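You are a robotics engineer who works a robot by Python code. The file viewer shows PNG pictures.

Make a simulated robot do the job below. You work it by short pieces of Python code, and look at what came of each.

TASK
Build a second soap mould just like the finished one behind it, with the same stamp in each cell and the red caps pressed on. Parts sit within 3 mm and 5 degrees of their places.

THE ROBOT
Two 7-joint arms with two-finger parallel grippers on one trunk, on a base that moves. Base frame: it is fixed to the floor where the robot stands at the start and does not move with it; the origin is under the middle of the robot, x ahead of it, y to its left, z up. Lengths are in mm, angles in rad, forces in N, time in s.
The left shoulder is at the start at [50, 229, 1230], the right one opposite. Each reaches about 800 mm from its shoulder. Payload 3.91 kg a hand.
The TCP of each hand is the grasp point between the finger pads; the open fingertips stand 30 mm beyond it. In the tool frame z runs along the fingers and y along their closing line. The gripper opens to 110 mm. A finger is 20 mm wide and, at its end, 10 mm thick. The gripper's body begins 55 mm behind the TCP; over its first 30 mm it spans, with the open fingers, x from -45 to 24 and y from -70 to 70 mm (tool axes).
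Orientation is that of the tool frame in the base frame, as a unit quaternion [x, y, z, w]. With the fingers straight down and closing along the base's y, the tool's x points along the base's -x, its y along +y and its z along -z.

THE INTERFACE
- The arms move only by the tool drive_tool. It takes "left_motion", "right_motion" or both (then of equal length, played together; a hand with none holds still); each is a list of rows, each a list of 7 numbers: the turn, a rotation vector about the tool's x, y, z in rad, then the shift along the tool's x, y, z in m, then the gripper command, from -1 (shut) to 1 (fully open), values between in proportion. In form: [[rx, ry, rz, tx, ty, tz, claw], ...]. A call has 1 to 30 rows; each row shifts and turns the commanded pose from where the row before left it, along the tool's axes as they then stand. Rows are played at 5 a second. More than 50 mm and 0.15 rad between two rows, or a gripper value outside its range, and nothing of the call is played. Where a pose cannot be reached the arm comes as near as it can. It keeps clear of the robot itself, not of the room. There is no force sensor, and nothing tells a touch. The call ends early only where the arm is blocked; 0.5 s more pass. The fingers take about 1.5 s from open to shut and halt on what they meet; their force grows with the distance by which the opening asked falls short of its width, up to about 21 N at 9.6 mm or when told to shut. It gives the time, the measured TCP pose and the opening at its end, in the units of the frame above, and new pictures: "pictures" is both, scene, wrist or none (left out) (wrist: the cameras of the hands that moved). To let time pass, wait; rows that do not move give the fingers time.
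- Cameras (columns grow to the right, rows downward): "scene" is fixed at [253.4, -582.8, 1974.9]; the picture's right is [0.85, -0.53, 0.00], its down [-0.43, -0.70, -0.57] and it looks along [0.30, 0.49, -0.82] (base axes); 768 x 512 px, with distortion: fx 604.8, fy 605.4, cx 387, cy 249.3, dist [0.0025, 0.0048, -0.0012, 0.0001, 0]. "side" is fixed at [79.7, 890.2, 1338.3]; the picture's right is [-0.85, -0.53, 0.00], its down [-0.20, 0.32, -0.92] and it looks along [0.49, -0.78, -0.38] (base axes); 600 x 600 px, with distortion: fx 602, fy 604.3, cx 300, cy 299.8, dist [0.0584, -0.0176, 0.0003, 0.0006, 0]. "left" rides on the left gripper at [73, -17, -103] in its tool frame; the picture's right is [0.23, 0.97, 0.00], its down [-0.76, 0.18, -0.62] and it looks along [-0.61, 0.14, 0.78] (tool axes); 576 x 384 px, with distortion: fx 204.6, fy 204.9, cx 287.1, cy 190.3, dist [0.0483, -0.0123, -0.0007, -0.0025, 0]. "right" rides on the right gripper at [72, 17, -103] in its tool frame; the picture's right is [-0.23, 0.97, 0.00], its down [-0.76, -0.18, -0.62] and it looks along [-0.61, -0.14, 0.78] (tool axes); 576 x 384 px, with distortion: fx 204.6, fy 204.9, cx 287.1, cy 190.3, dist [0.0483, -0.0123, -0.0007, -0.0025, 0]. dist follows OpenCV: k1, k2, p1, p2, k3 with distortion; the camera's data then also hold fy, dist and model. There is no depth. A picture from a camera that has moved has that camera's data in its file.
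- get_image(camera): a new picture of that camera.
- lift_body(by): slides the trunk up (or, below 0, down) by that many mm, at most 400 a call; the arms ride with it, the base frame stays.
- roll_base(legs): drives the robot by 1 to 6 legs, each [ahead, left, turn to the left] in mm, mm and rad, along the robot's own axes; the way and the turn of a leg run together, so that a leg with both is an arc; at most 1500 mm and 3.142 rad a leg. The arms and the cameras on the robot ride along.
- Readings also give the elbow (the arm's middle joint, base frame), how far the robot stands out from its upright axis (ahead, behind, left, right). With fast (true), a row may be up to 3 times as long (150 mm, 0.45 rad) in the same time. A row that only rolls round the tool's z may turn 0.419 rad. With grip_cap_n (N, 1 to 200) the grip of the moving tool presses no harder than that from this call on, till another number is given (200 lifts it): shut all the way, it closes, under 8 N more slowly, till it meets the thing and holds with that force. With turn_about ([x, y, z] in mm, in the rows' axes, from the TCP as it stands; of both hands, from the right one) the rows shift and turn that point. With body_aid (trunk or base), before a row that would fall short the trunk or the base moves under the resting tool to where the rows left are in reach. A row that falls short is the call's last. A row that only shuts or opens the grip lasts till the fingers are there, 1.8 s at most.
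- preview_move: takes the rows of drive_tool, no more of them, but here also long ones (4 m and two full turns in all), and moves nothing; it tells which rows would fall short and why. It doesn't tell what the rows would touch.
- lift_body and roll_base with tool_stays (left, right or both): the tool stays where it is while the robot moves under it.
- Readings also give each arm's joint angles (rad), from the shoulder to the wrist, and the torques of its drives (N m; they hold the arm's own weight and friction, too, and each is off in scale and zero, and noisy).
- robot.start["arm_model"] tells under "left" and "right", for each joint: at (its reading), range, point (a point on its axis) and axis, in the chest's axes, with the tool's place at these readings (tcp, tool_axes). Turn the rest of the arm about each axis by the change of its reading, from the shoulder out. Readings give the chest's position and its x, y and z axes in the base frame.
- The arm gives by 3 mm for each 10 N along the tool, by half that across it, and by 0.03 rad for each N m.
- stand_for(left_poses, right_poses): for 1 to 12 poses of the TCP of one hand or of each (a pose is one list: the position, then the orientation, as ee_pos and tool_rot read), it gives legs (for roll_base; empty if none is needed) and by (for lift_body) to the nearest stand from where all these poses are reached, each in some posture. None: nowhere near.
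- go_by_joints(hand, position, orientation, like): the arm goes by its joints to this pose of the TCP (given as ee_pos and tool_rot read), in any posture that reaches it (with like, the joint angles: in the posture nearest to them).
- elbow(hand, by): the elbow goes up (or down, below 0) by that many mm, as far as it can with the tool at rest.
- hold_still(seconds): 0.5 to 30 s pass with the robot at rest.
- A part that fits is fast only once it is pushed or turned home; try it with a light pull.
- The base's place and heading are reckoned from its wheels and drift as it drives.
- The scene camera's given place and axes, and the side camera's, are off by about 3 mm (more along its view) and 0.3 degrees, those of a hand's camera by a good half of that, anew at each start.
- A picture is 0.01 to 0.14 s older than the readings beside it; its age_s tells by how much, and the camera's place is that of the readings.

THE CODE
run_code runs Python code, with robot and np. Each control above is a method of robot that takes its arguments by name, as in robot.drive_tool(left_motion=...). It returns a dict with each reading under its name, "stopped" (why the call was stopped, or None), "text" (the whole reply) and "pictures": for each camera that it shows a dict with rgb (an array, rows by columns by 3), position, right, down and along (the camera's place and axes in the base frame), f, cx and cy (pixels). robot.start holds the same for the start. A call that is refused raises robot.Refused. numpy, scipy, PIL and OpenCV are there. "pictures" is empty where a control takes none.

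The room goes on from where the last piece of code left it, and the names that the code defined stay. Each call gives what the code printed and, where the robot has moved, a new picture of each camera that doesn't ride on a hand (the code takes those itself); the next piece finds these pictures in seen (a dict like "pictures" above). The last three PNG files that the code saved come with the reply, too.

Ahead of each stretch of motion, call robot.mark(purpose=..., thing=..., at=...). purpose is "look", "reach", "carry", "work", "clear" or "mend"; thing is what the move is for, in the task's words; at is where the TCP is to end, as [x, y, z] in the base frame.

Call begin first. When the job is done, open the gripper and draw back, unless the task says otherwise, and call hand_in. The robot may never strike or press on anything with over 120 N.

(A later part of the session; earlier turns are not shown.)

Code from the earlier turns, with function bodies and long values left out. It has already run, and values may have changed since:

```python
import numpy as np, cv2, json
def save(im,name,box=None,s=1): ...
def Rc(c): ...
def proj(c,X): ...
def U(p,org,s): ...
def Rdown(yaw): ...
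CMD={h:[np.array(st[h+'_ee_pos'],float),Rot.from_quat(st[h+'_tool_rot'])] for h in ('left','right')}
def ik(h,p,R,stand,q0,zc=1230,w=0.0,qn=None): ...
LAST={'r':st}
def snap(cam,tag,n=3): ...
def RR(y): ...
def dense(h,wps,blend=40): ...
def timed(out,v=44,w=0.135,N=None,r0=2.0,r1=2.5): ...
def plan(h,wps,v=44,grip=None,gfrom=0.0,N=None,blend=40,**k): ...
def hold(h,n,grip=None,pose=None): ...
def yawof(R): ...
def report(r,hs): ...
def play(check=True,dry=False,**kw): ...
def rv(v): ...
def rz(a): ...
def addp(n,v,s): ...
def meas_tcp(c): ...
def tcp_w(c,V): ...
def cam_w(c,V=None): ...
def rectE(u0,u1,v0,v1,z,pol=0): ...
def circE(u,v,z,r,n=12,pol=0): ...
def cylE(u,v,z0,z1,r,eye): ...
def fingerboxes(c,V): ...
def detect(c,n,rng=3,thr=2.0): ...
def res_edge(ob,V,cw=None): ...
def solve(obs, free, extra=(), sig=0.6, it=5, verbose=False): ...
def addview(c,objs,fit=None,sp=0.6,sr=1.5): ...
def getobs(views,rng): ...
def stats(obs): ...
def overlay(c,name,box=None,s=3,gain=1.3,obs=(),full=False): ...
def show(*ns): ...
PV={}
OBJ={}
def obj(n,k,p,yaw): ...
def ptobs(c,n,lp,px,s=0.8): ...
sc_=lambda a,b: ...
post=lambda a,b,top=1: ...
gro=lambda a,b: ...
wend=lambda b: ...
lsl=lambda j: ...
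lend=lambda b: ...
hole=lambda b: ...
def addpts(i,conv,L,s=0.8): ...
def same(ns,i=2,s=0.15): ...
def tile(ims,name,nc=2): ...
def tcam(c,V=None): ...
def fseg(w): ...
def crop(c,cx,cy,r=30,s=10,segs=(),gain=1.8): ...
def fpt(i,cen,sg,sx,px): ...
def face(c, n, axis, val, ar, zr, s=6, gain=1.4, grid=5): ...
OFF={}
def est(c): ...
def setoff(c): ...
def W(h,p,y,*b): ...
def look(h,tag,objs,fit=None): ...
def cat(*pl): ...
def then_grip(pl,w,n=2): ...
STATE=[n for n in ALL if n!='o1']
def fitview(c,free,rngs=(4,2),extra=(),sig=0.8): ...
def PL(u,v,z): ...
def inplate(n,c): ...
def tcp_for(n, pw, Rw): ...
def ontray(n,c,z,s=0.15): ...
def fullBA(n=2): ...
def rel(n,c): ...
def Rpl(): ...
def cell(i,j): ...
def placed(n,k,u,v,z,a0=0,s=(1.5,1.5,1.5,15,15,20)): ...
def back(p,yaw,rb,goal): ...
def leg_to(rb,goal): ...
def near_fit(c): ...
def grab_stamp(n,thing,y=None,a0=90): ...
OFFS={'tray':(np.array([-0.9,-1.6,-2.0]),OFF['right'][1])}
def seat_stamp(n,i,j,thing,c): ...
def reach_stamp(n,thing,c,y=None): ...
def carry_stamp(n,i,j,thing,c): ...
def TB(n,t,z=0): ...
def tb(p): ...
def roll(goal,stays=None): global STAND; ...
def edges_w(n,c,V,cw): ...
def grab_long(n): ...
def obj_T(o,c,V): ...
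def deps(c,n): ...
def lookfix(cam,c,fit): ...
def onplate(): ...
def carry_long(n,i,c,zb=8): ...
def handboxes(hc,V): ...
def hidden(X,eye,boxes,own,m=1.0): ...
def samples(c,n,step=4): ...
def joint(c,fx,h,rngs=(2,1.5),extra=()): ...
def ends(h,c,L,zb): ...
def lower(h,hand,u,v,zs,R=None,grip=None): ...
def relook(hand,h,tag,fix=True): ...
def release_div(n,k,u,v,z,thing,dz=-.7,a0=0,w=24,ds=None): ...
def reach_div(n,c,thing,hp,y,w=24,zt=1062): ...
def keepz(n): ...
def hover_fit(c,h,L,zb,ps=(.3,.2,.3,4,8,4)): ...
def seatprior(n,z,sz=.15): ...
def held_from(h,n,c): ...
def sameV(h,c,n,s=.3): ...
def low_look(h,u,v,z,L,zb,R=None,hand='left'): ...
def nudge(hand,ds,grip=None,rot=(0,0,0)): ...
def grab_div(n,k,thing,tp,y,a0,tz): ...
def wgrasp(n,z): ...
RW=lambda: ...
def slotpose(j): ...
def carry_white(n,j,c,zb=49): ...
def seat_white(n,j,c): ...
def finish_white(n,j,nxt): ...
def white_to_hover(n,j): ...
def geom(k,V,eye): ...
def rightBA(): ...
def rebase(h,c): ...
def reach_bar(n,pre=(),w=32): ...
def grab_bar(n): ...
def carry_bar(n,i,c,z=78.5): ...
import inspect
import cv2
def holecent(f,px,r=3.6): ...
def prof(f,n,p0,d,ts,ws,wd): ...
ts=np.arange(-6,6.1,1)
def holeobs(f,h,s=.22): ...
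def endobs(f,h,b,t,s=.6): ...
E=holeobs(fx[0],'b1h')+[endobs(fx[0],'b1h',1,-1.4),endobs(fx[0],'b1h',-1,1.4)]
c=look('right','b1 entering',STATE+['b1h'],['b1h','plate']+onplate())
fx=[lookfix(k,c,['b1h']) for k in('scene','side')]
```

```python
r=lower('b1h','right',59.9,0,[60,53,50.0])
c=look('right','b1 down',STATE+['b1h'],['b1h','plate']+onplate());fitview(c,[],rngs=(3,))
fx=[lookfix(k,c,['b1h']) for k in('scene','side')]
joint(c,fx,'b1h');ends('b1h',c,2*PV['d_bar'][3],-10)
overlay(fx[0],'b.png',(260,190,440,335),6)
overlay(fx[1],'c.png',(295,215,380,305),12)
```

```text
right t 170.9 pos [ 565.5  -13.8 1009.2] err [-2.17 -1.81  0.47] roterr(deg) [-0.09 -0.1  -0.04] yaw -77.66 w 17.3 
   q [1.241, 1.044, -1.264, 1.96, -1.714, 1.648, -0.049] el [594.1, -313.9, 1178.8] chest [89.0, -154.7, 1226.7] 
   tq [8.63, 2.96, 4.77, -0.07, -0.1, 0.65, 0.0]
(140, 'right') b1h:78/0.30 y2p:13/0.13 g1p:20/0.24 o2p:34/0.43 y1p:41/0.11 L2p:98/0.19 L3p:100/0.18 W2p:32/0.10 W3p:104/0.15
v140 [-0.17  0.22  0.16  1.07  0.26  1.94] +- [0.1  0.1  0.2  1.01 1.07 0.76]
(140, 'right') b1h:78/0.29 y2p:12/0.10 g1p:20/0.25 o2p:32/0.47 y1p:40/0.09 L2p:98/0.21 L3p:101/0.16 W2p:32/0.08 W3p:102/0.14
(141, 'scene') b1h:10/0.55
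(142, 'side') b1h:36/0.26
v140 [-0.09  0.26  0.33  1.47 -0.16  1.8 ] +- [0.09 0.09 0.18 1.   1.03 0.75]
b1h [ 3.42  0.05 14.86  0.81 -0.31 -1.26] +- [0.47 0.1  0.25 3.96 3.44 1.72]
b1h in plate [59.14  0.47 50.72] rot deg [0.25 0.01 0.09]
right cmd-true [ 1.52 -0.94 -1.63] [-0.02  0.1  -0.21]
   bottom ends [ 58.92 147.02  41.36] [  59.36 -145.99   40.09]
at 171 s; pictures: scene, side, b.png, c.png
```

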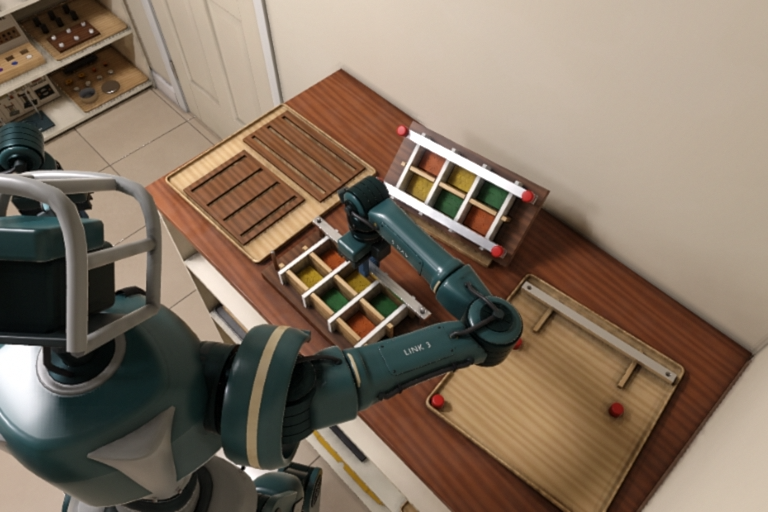

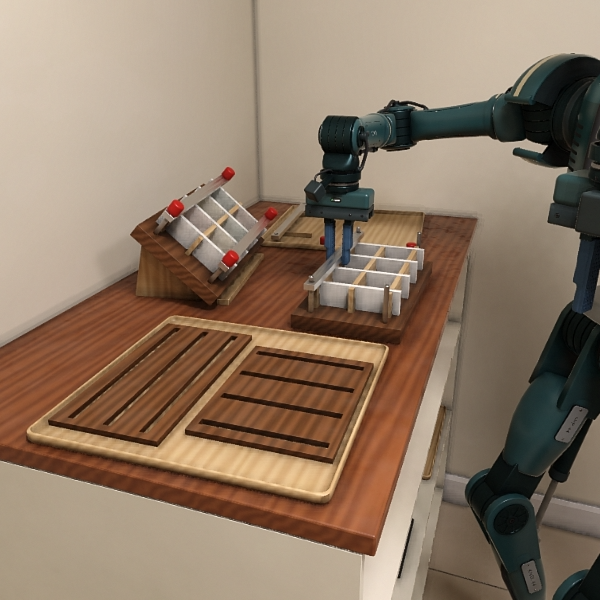

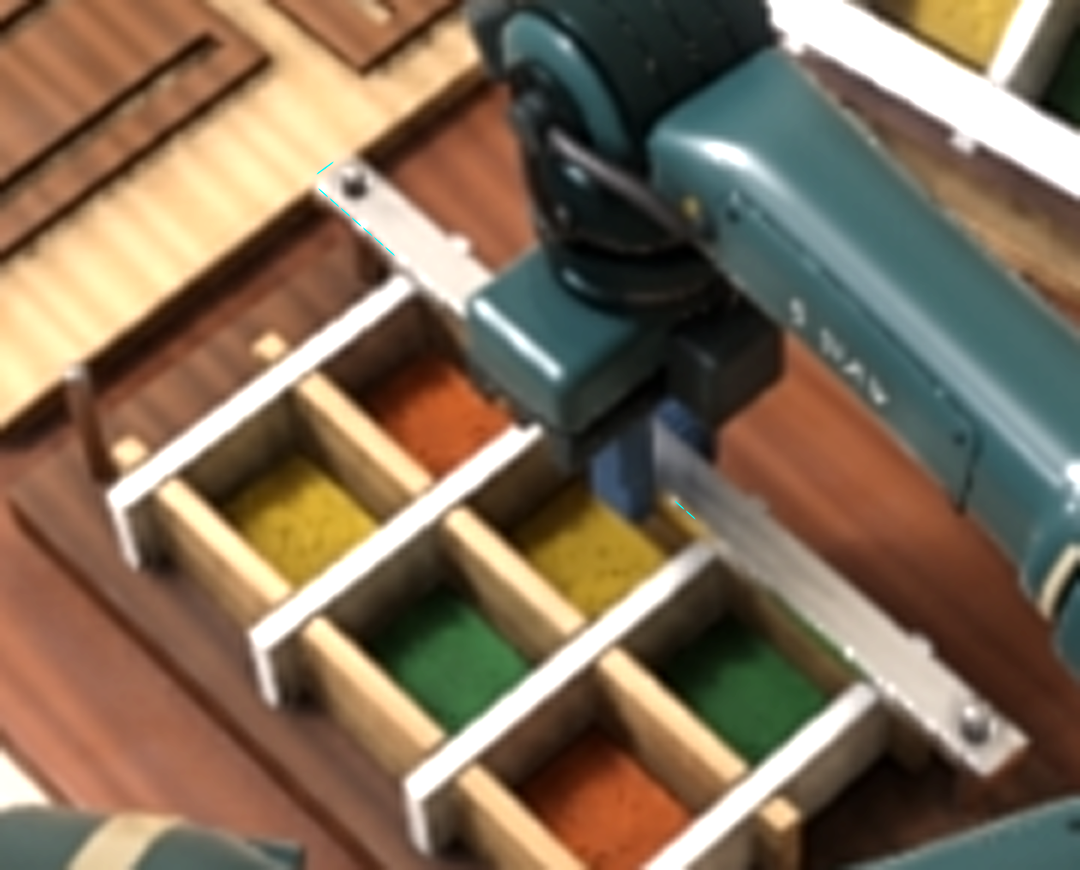

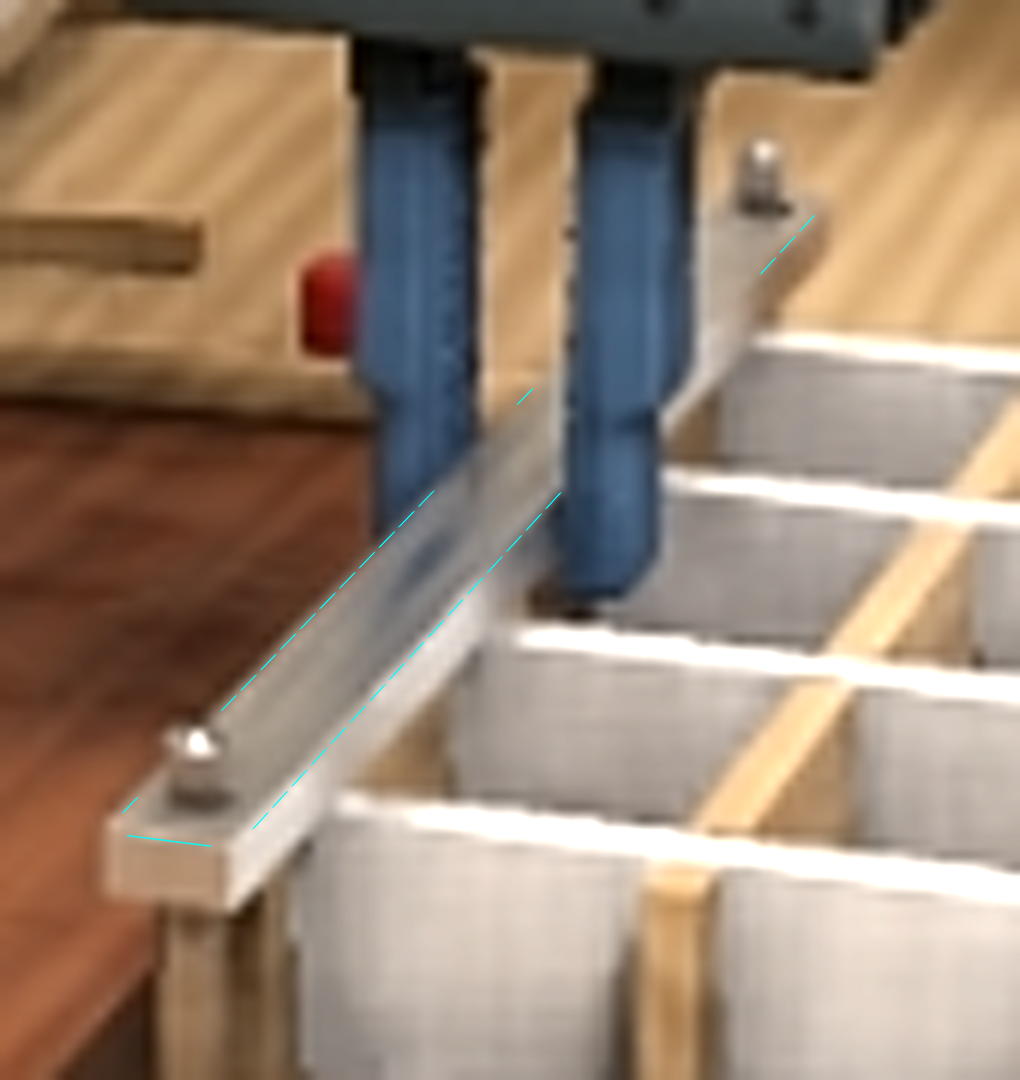

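```python
OFFS['Rmould']=(np.array([0.3,-1.2,-0.4]),OFFS['Rmould'][1])
p0,R0_=est(c)
robot.mark(purpose='clear',thing='metal bar',at=[p0[0],p0[1],1060])
r=nudge('right',[[-0.8,0,-0.5]],grip=32)
placed('b1p','bar',59.9,0,50)
up=(np.array([CMD['right'][0][0]-0.5,CMD['right'][0][1],1062]),CMD['right'][1],30)
OFF['right']=OFFS['tray']
print(PV['b2'],ik('right',np.array([*PV['b2'][:2],960]),Rdown(PV['b2'][3]-90),LAST['r']['robot x, y, heading'],LAST['r']['right_joint_angles']) if 'right_joint_angles' in LAST['r'] else [k for k in LAST['r']])
```

```text
right t 171.5 pos [ 565.2  -15.1 1008.7] err [-1.69 -2.93  0.47] roterr(deg) [-0.18 -0.03 -0.04] yaw -77.66 w 31.3 
   q [1.237, 1.044, -1.265, 1.963, -1.717, 1.644, -0.047] el [596.7, -313.4, 1178.0] chest [89.3, -155.1, 1226.6] 
   tq [8.94, 2.8, 5.78, 0.35, -0.01, -0.1, -0.01]
[ 875.62 -335.19  944.86   19.26] ['stopped', 'text', 'time_s', 'left_ee_pos', 'left_tool_rot', 'left_width', 'left_joint angles', 'left_joint torques', 'left_elbow', 'right_ee_pos', 'right_tool_rot', 'right_width', 'right_joint angles', 'right_joint torques', 'right_elbow', "right joints allow a turn about the tool's z of", 'trunk travel left (down, up)', 'robot x, y, heading', 'stands out', 'chest position', 'chest axes', 'pictures']
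at 172 s; pictures: scene, side
```

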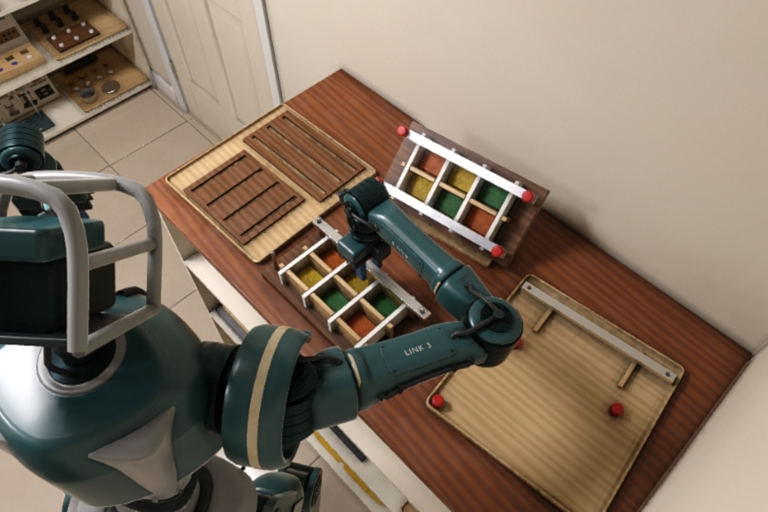

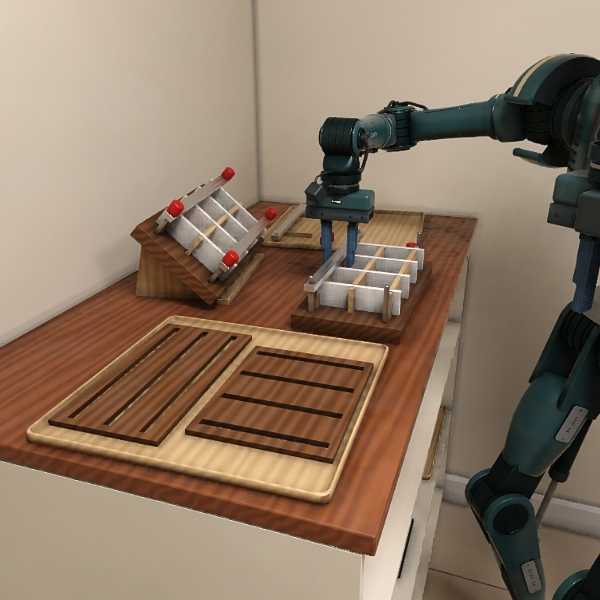

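```python
c=reach_bar('b2',pre=[up,W('right',[700,-220,1064],-74,120)])
```

```text
right t 174.9 pos [ 875.8 -341.1 1002.1] err [-1.37 -3.41 -0.58] roterr(deg) [ 0.14 -0.03 -0.38] yaw -70.94 w 31.3 
   q [1.169, 1.288, -1.079, 0.674, -1.719, 1.553, -1.688] el [580.8, -387.6, 1200.8] chest [88.0, -155.2, 1232.2] 
   tq [6.71, 6.95, 3.61, 0.35, -0.11, -0.09, 0.03]
(143, 'right') b2:98/0.32 cB:12/0.24 fing:39/0.32
v143 [-0.56  0.74 -0.79  0.25  0.26 -0.15] +- [0.12 0.25 0.36 1.46 1.39 1.11]
right cmd-true [ 0.56 -0.21  0.42] [-0.15 -0.02  0.29]
at 175 s; pictures: scene, side, a.png
```

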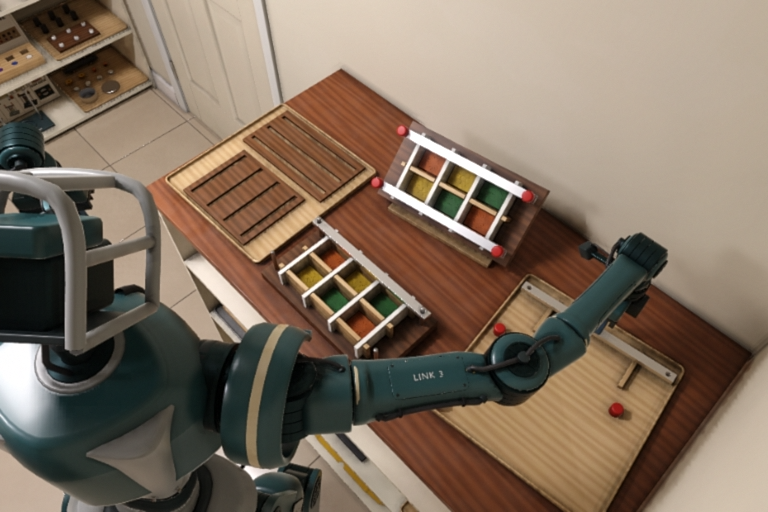

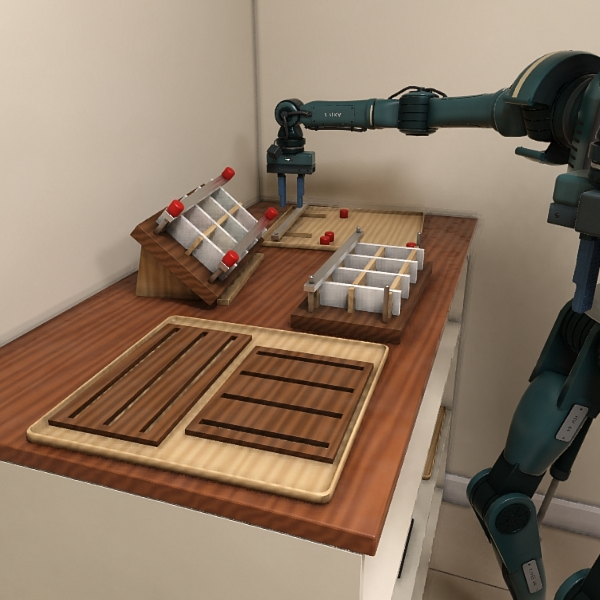

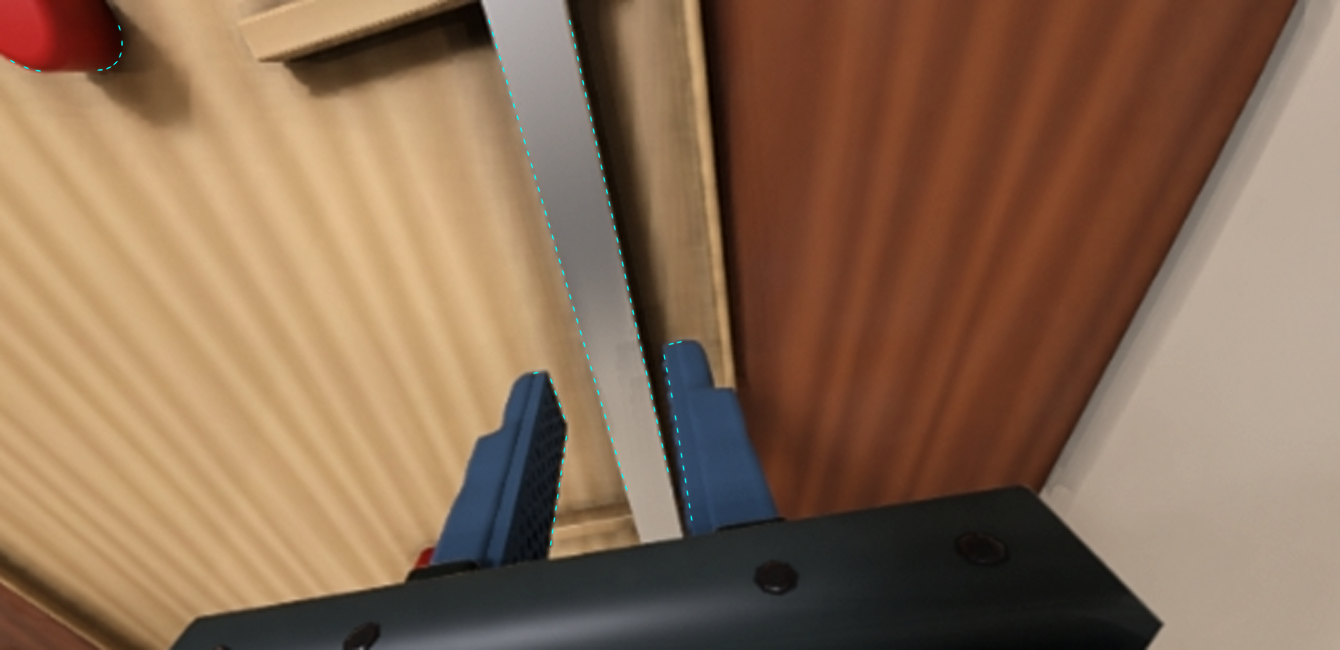

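```python
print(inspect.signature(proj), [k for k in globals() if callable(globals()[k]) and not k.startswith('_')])
def bp(c,px,z):
    from scipy.optimize import least_squares
    cam=cam_w(c,PV);s=least_squares(lambda x:proj(cam,np.array([x[0],x[1],z]))[0]-px,est(c)[0][:2] if c['cam'] in('left','right') else [600,-200]);return np.array([*s.x,z])
g=PV['b2'];a=np.radians(g[3]);uu=np.array([np.cos(a),np.sin(a),0]);vv=np.array([-np.sin(a),np.cos(a),0])
for q in[(684,5),(700,200),(722,380)]:
    P=bp(c,U(q,(40,0),2.5),932.5);d=P-np.array(g[:3]);print(d@uu,d@vv)
```

```text
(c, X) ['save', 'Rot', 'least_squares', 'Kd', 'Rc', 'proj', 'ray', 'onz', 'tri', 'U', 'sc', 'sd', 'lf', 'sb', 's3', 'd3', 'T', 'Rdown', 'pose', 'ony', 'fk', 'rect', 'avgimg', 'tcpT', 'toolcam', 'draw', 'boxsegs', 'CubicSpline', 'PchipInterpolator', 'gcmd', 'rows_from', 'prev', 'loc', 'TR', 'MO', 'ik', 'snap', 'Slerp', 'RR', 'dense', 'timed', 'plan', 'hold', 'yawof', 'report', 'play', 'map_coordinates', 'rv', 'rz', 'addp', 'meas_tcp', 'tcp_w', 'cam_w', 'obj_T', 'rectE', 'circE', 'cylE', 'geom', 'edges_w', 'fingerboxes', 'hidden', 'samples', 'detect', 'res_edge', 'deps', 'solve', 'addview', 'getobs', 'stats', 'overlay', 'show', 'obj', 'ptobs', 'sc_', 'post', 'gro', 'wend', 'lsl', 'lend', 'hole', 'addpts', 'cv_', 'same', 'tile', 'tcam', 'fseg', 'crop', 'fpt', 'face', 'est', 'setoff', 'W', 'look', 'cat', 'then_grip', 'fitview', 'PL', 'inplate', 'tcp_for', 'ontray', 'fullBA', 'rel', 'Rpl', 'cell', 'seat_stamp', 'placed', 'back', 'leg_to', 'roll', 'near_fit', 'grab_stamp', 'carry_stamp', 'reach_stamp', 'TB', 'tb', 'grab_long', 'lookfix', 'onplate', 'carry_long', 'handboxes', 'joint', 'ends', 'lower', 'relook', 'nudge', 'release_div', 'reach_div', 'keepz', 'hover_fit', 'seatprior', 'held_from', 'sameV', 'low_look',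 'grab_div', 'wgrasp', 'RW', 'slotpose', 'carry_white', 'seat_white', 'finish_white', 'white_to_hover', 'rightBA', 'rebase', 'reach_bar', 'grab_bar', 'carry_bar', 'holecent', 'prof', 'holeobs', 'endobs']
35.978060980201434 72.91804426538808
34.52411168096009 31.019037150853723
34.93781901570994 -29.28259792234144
at 175 s; pictures: none, as the robot has not moved
```

```python
c=grab_bar('b2')
```

```text
right t 177.2 pos [ 874.4 -337.8  959.2] err [-1.78 -2.4  -1.09] roterr(deg) [ 0.22  0.12 -0.01] yaw -70.46 w 17.3 
   q [1.066, 1.26, -1.087, 0.651, -1.662, 1.454, -1.698] el [581.2, -380.7, 1187.9] chest [87.9, -155.2, 1232.2] 
   tq [7.31, 8.16, 3.48, 0.05, 0.02, 0.06, -0.03]
(144, 'right') cB:6/0.15
v144 [-0.16  0.44  0.09  0.12  0.11 -0.33] +- [0.45 0.34 0.48 1.49 1.45 1.44]
held from rack [-1.15  0.46 15.44]
(144, 'right') cB:6/0.19 b2h:78/0.34
v144 [-0.09  0.41  0.23  0.18  0.06 -0.33] +- [0.41 0.34 0.4  1.48 1.43 1.44]
b2h [-1.1   0.29 15.61 -0.47 -1.31 -1.58] +- [0.33 0.17 0.41 3.08 3.22 2.56]
right cmd-true [ 1.31 -1.1  -0.17] [-0.2  -0.07 -0.1 ]
at 177 s; pictures: scene, side, c.png
```

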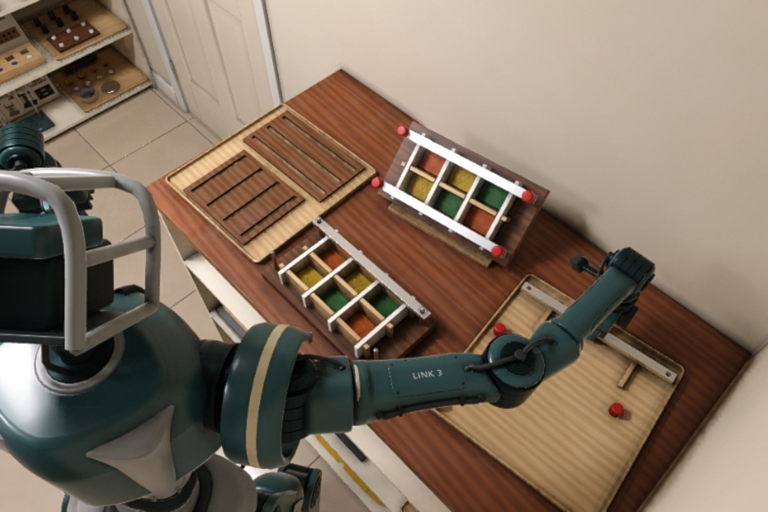

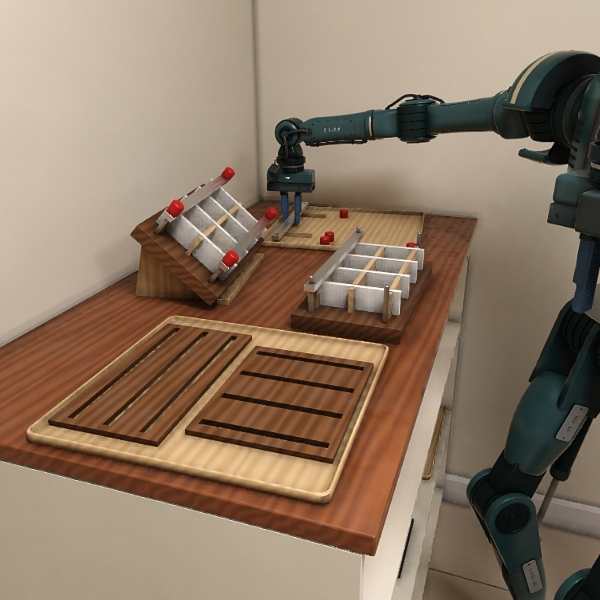

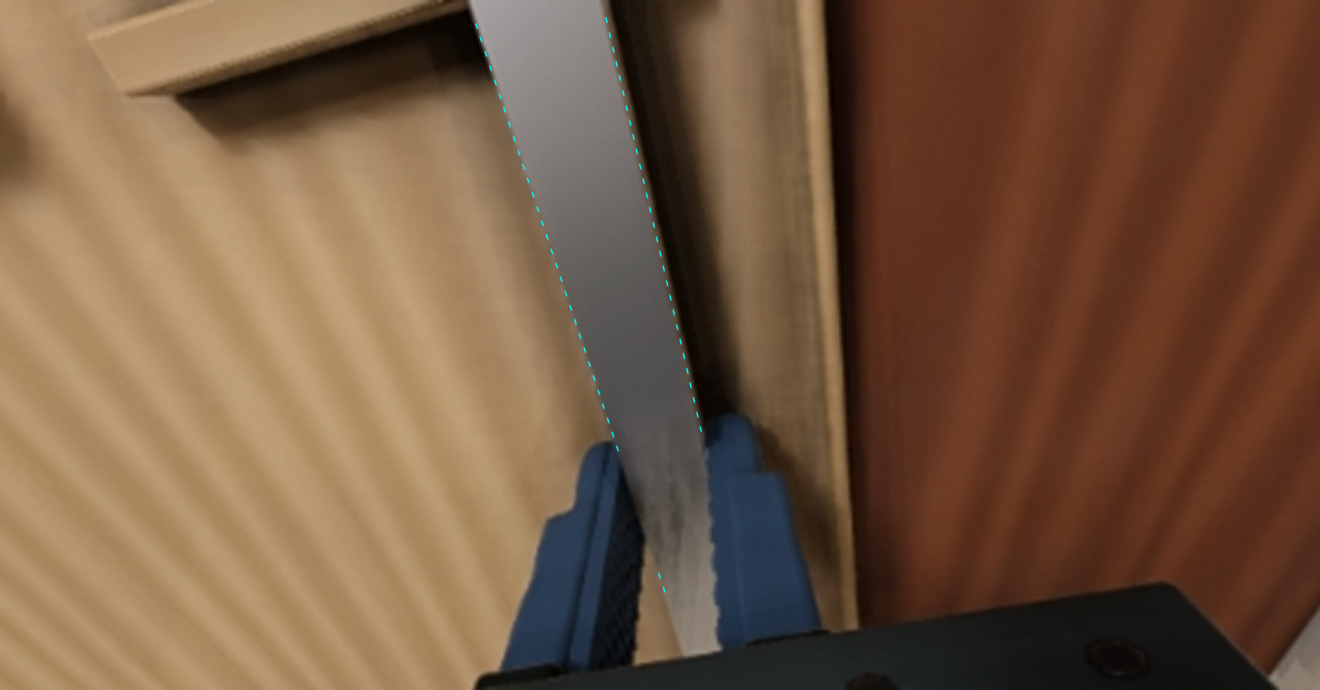

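```python
c=carry_bar('b2',-1,c)
fitview(c,[],rngs=(4,2))
fx=[lookfix(k,c,['b2h']) for k in('scene','side')]
joint(c,fx,'b2h');ends('b2h',c,2*PV['d_bar'][3],-10)
overlay(c,'a.png',(0,0,576,384),2)
overlay(fx[0],'b.png',(240,200,420,370),6)
overlay(fx[1],'c.png',(350,200,450,305),10)
```

```text
right t 181.2 pos [ 448.2  -36.8 1036.8] err [-0.88 -2.55 -1.71] roterr(deg) [ 0.13  0.03 -0.24] yaw -77.91 w 17.3 
   q [1.18, 0.963, -1.159, 2.33, -1.672, 1.778, 0.382] el [595.5, -290.7, 1166.0] chest [88.2, -154.8, 1231.3] 
   tq [8.13, 2.46, 5.13, 0.44, -0.15, -0.11, -0.04]
(145, 'right') b2h:78/0.32 plate:6/2.18 o1p:3/0.17 g2p:11/0.31 y2p:27/0.15 g1p:28/0.45 o2p:19/0.49 y1p:42/0.39 L2p:78/0.46 W2p:45/0.24 W3p:86/0.08 b1p:98/0.20
v145 [-0.11 -0.05  0.38 -0.18 -4.04 -0.1 ] +- [0.11 0.1  0.17 1.15 1.21 0.77]
(145, 'right') b2h:78/0.25 o1p:3/0.18 g2p:11/0.27 y2p:27/0.16 g1p:28/0.47 o2p:19/0.50 y1p:42/0.37 L2p:78/0.54 W2p:45/0.23 W3p:86/0.08 b1p:98/0.18
(146, 'scene') b2h:6/0.16
(147, 'side') b2h:48/0.20
v145 [-0.01 -0.03  0.45 -0.12 -3.04 -0.37] +- [0.11 0.1  0.17 1.14 1.18 0.76]
b2h [-2.17 -0.13 15.94 -4.15  1.59  3.18] +- [1.67 0.12 0.51 7.76 5.66 1.89]
b2h in plate [-61.42  -2.13  77.23] rot deg [ 0.35 -0.27 -0.55]
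right cmd-true [1.06 0.11 0.53] [-0.09  0.15  0.12]
   bottom ends [-59.96 144.43  68.13] [ -62.79 -148.57   66.34]
at 181 s; pictures: scene, side, a.png, b.png, c.png
```

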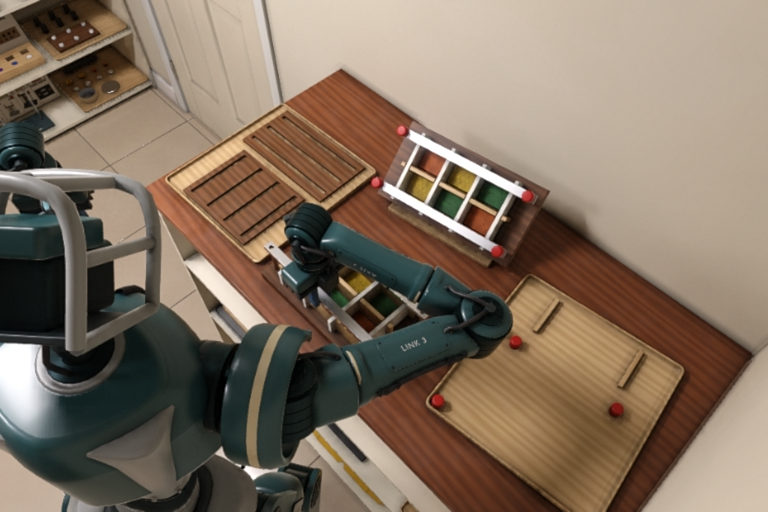

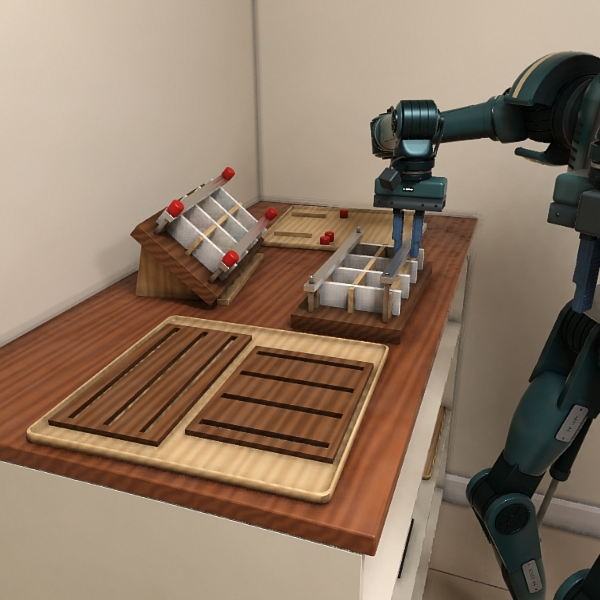

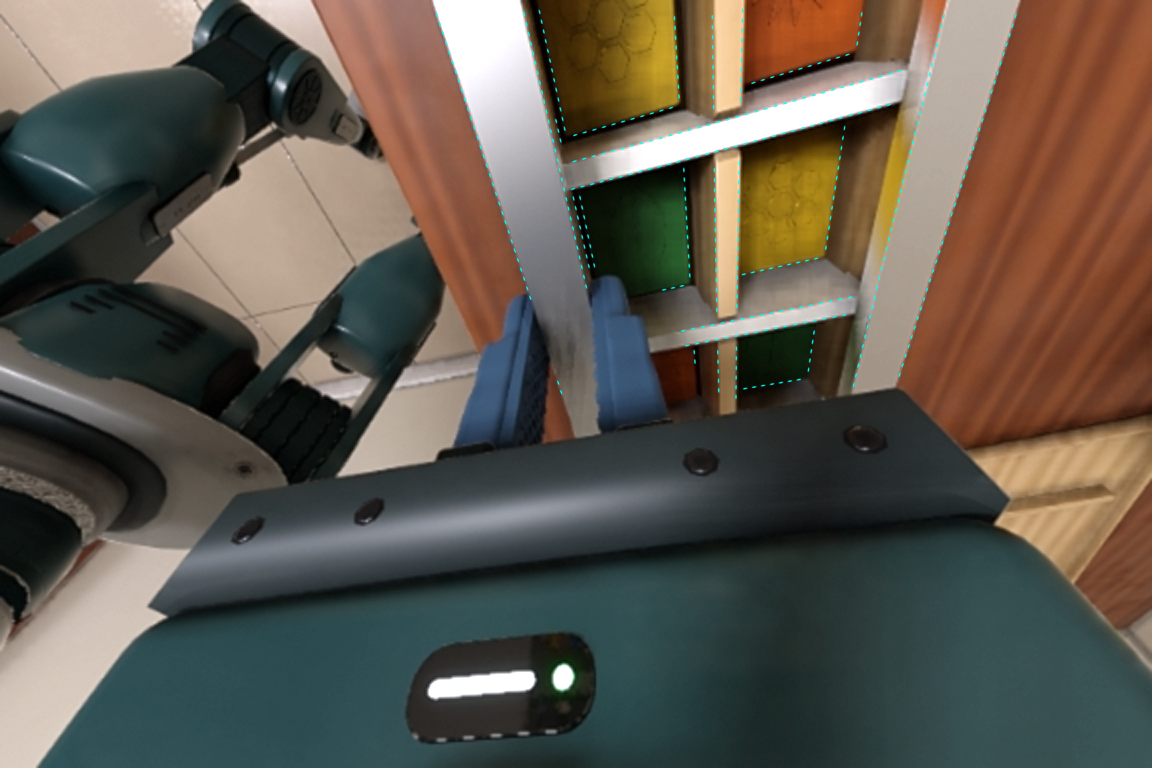

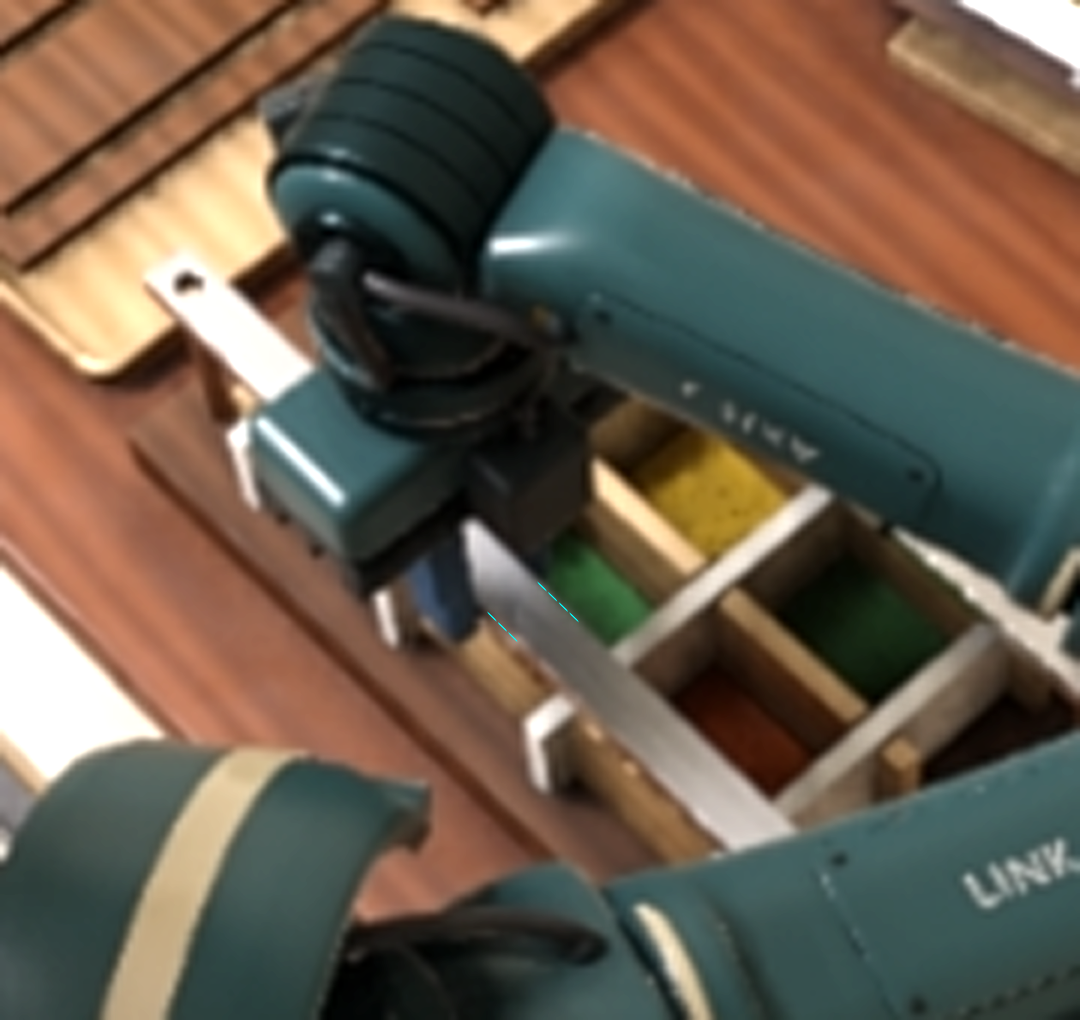

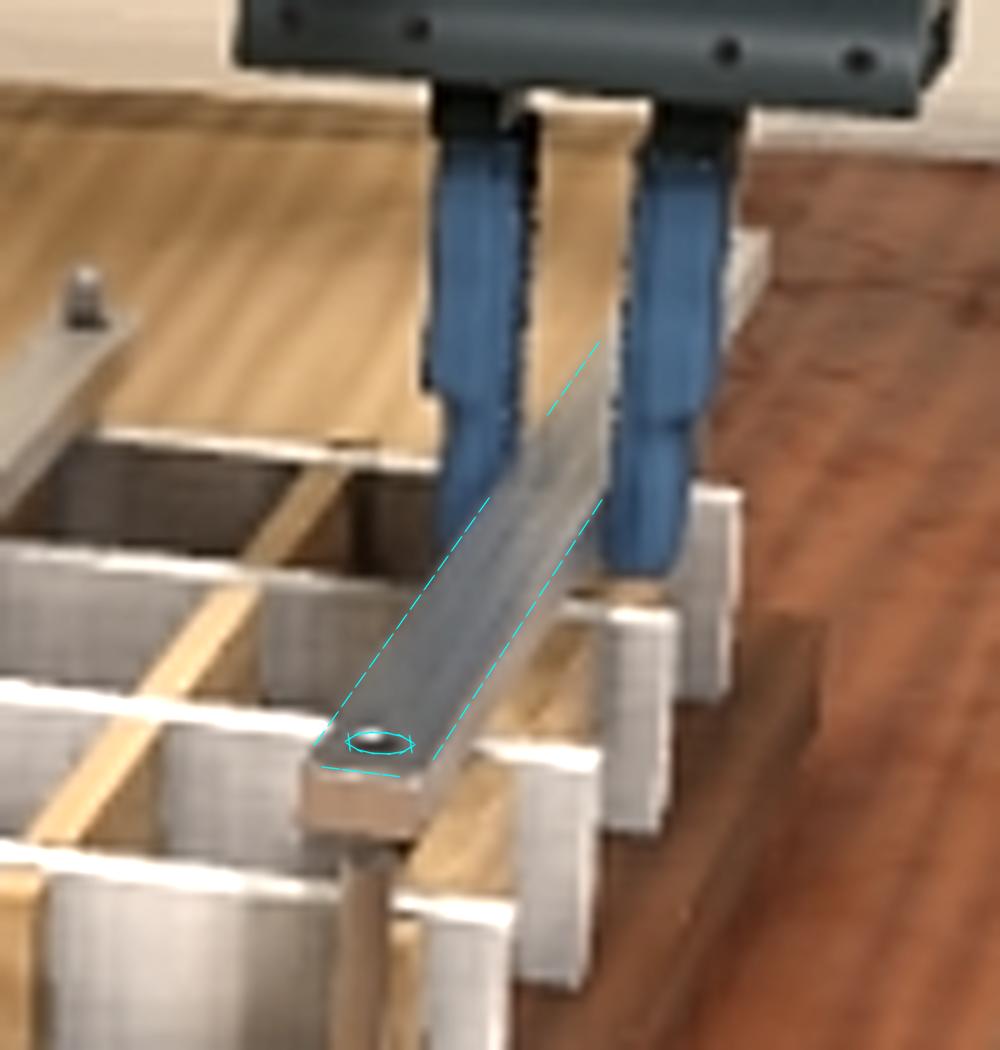

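```python
cl=snap('left','left parked');save(cv2.resize(cl['rgb'],None,fx=2,fy=2,interpolation=cv2.INTER_CUBIC),'a.png') if False else None
from PIL import Image
Image.fromarray(cv2.resize(np.clip(cl['rgb'],0,255).astype(np.uint8),None,fx=2,fy=2,interpolation=cv2.INTER_CUBIC)).save('a.png')
f=fx[0]
a=prof(f,'b2h',[0,159.6,0],[0,1,0],ts,[-5,-2.5,0,2.5,5],[1,0,0]);print(a.T.round(0))
a=prof(f,'b2h',[0,146.5,0],[0,1,0],np.arange(-8,8.1,1),[-1,0,1],[1,0,0]);print('hole',a.mean(1).round(0))
a=prof(f,'b2h',[0,146.5,0],[1,0,0],np.arange(-8,8.1,1),[-1,0,1],[0,1,0]);print('hole u',a.mean(1).round(0))
for v in(120,100,-60,-80,-100):
    a=prof(f,'b2h',[0,v,0],[1,0,0],np.arange(-14,14.1,1),[-4,-2,0,2,4],[0,1,0]);print(v,a[:,2].round(0))
```

```text
[[208. 212. 212. 211. 211. 210. 208. 208. 209. 211. 213. 214. 214.]
 [199. 202. 201. 199. 196. 191. 186. 181. 179. 178. 178. 178. 177.]
 [192. 195. 193. 189. 182. 174. 164. 154. 146. 141. 137. 135. 133.]]
hole [203. 202. 197. 187. 174. 151. 119.  85.  56.  32.  26.  42.  74. 116. 158. 187. 199.]
hole u [206. 208. 187. 154. 120.  94.  77.  67.  58.  49.  60.  89. 136. 183. 205. 202. 193.]
120 [ 21.  25.  44.  77. 121. 163. 190. 201. 201. 198. 197. 196. 195. 195. 195. 194. 194. 193. 193. 195. 195. 186. 160. 116.  73.  47.  38.  37.  38.]
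100 [128. 122. 111. 115. 146. 188. 211. 211. 202. 197. 195. 195. 195. 194. 194. 194. 193. 193. 192. 192. 192. 185. 163. 130.  96.  74.  66.  68.  75.]
-60 [64. 74. 78. 77. 74. 73. 72. 69. 68. 69. 70. 71. 71. 71. 71. 73. 75. 77. 78. 78. 79. 79. 76. 65. 50. 39. 34. 35. 36.]
-80 [61. 66. 61. 53. 53. 67. 86. 96. 97. 95. 95. 96. 97. 99. 98. 95. 93. 93. 95. 96. 98. 99. 91. 70. 42. 16.  3.  0.  2.]
-100 [ 57.  56.  51.  49.  64.  94. 120. 132. 133. 132. 132. 132. 133. 132. 131. 129. 127. 125. 124. 125. 127. 126. 116.  90.  54.  24.   9.   7.   8.]
at 181 s; pictures: a.png
```

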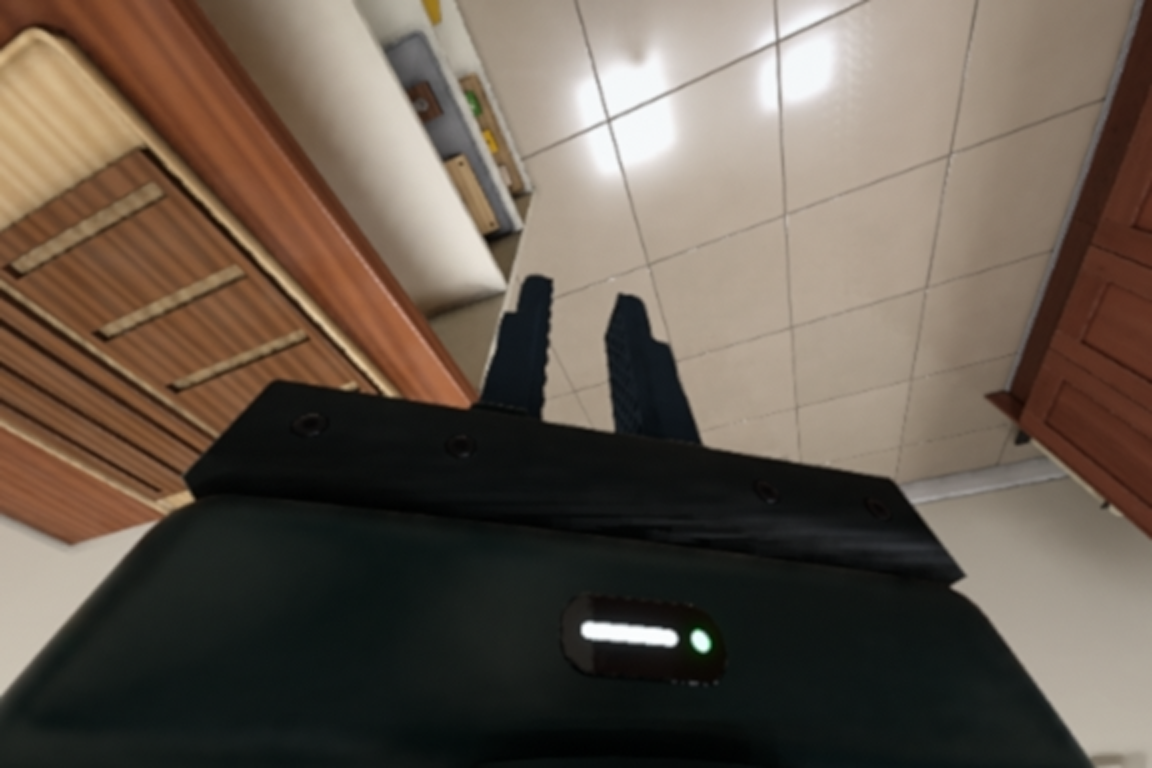

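```python
def latobs(f,h,v,t,s=.35):
    p,R=obj_T(OBJ[h],f,PV);P=lambda x,y:proj(cam_w(f,PV),p+R@np.array([x,y,0]))[0]
    q=P(t,v);d=P(t,v+1)-q;n=np.array([-d[1],d[0]]);n/=abs(n@(P(t+1,v)-q))
    def g(V):
        p,R=obj_T(OBJ[h],f,V);return np.array([(proj(cam_w(f,V),p+R@np.array([0,v,0]))[0]-q)@n/s])
    return g,deps(f,h)
E=[endobs(f,'b2h',1,.45,.35),latobs(f,'b2h',120,-.55),latobs(f,'b2h',100,-.4),latobs(f,'b2h',-80,.25),latobs(f,'b2h',-100,.1)]
c['fit']=[n for n in c['fit'] if n not in('plate',)]
for rg in(2,1.5):
    ob=getobs([c]+fx,rg);solve(ob,['v%d'%c['id'],'b2h','b1p'],E,it=3,sig=.8)
stats(ob);show('v%d'%c['id'],'b2h','b1p');rel('b2h',c);setoff(c);ends('b2h',c,2*PV['d_bar'][3],-10);print([e[0](PV) for e in E])
overlay(fx[1],'c.png',(370,212,440,300),12)
print(proj(cam_w(fx[1],PV),PL(-59.97,146.46,61.4))[0])
ff=fx[1]['fit'];fx[1]['fit']=['plate','W1p','W2p','W3p','W4p','L3p','b1p'];stats(getobs([fx[1]],1.5));overlay(fx[1],'b.png',(295,212,440,325),8);fx[1]['fit']=ff
```

```text
(145, 'right') b2h:77/0.32 o1p:3/0.23 g2p:11/0.11 y2p:27/0.46 g1p:28/0.51 o2p:20/0.41 y1p:42/0.31 L2p:78/0.33 W2p:45/0.10 W3p:87/0.11 b1p:98/0.11
(146, 'scene') b2h:6/0.22
(147, 'side') b2h:47/0.29
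v145 [ 0.01 -0.14 -0.08 -1.2  -3.32  0.08] +- [0.11 0.1  0.21 1.24 1.19 0.79]
b2h [-1.52 -0.01 15.8  -4.72  4.03  1.61] +- [0.36 0.09 0.4  7.76 3.72 1.52]
b1p [59.35 -0.   50.07  3.85 -4.57  5.09] +- [ 0.71  1.5   1.01 11.84 10.68  8.52]
b2h in plate [-61.3   -1.6   76.84] rot deg [ 0.42 -0.31 -0.44]
right cmd-true [1.04 0.22 1.06] [-0.02  0.16  0.1 ]
   bottom ends [-60.12 144.97  67.93] [ -62.36 -148.03   65.76]
[array([0.14]), array([1.02]), array([0.68]), array([-0.36]), array([0.16])]
[386.56 284.77]
(147, 'side') plate:37/0.19 W1p:28/0.14 W2p:37/0.18 W3p:38/0.11 W4p:47/0.10 L3p:6/0.81 b1p:57/0.13
at 181 s; pictures: c.png, b.png
```

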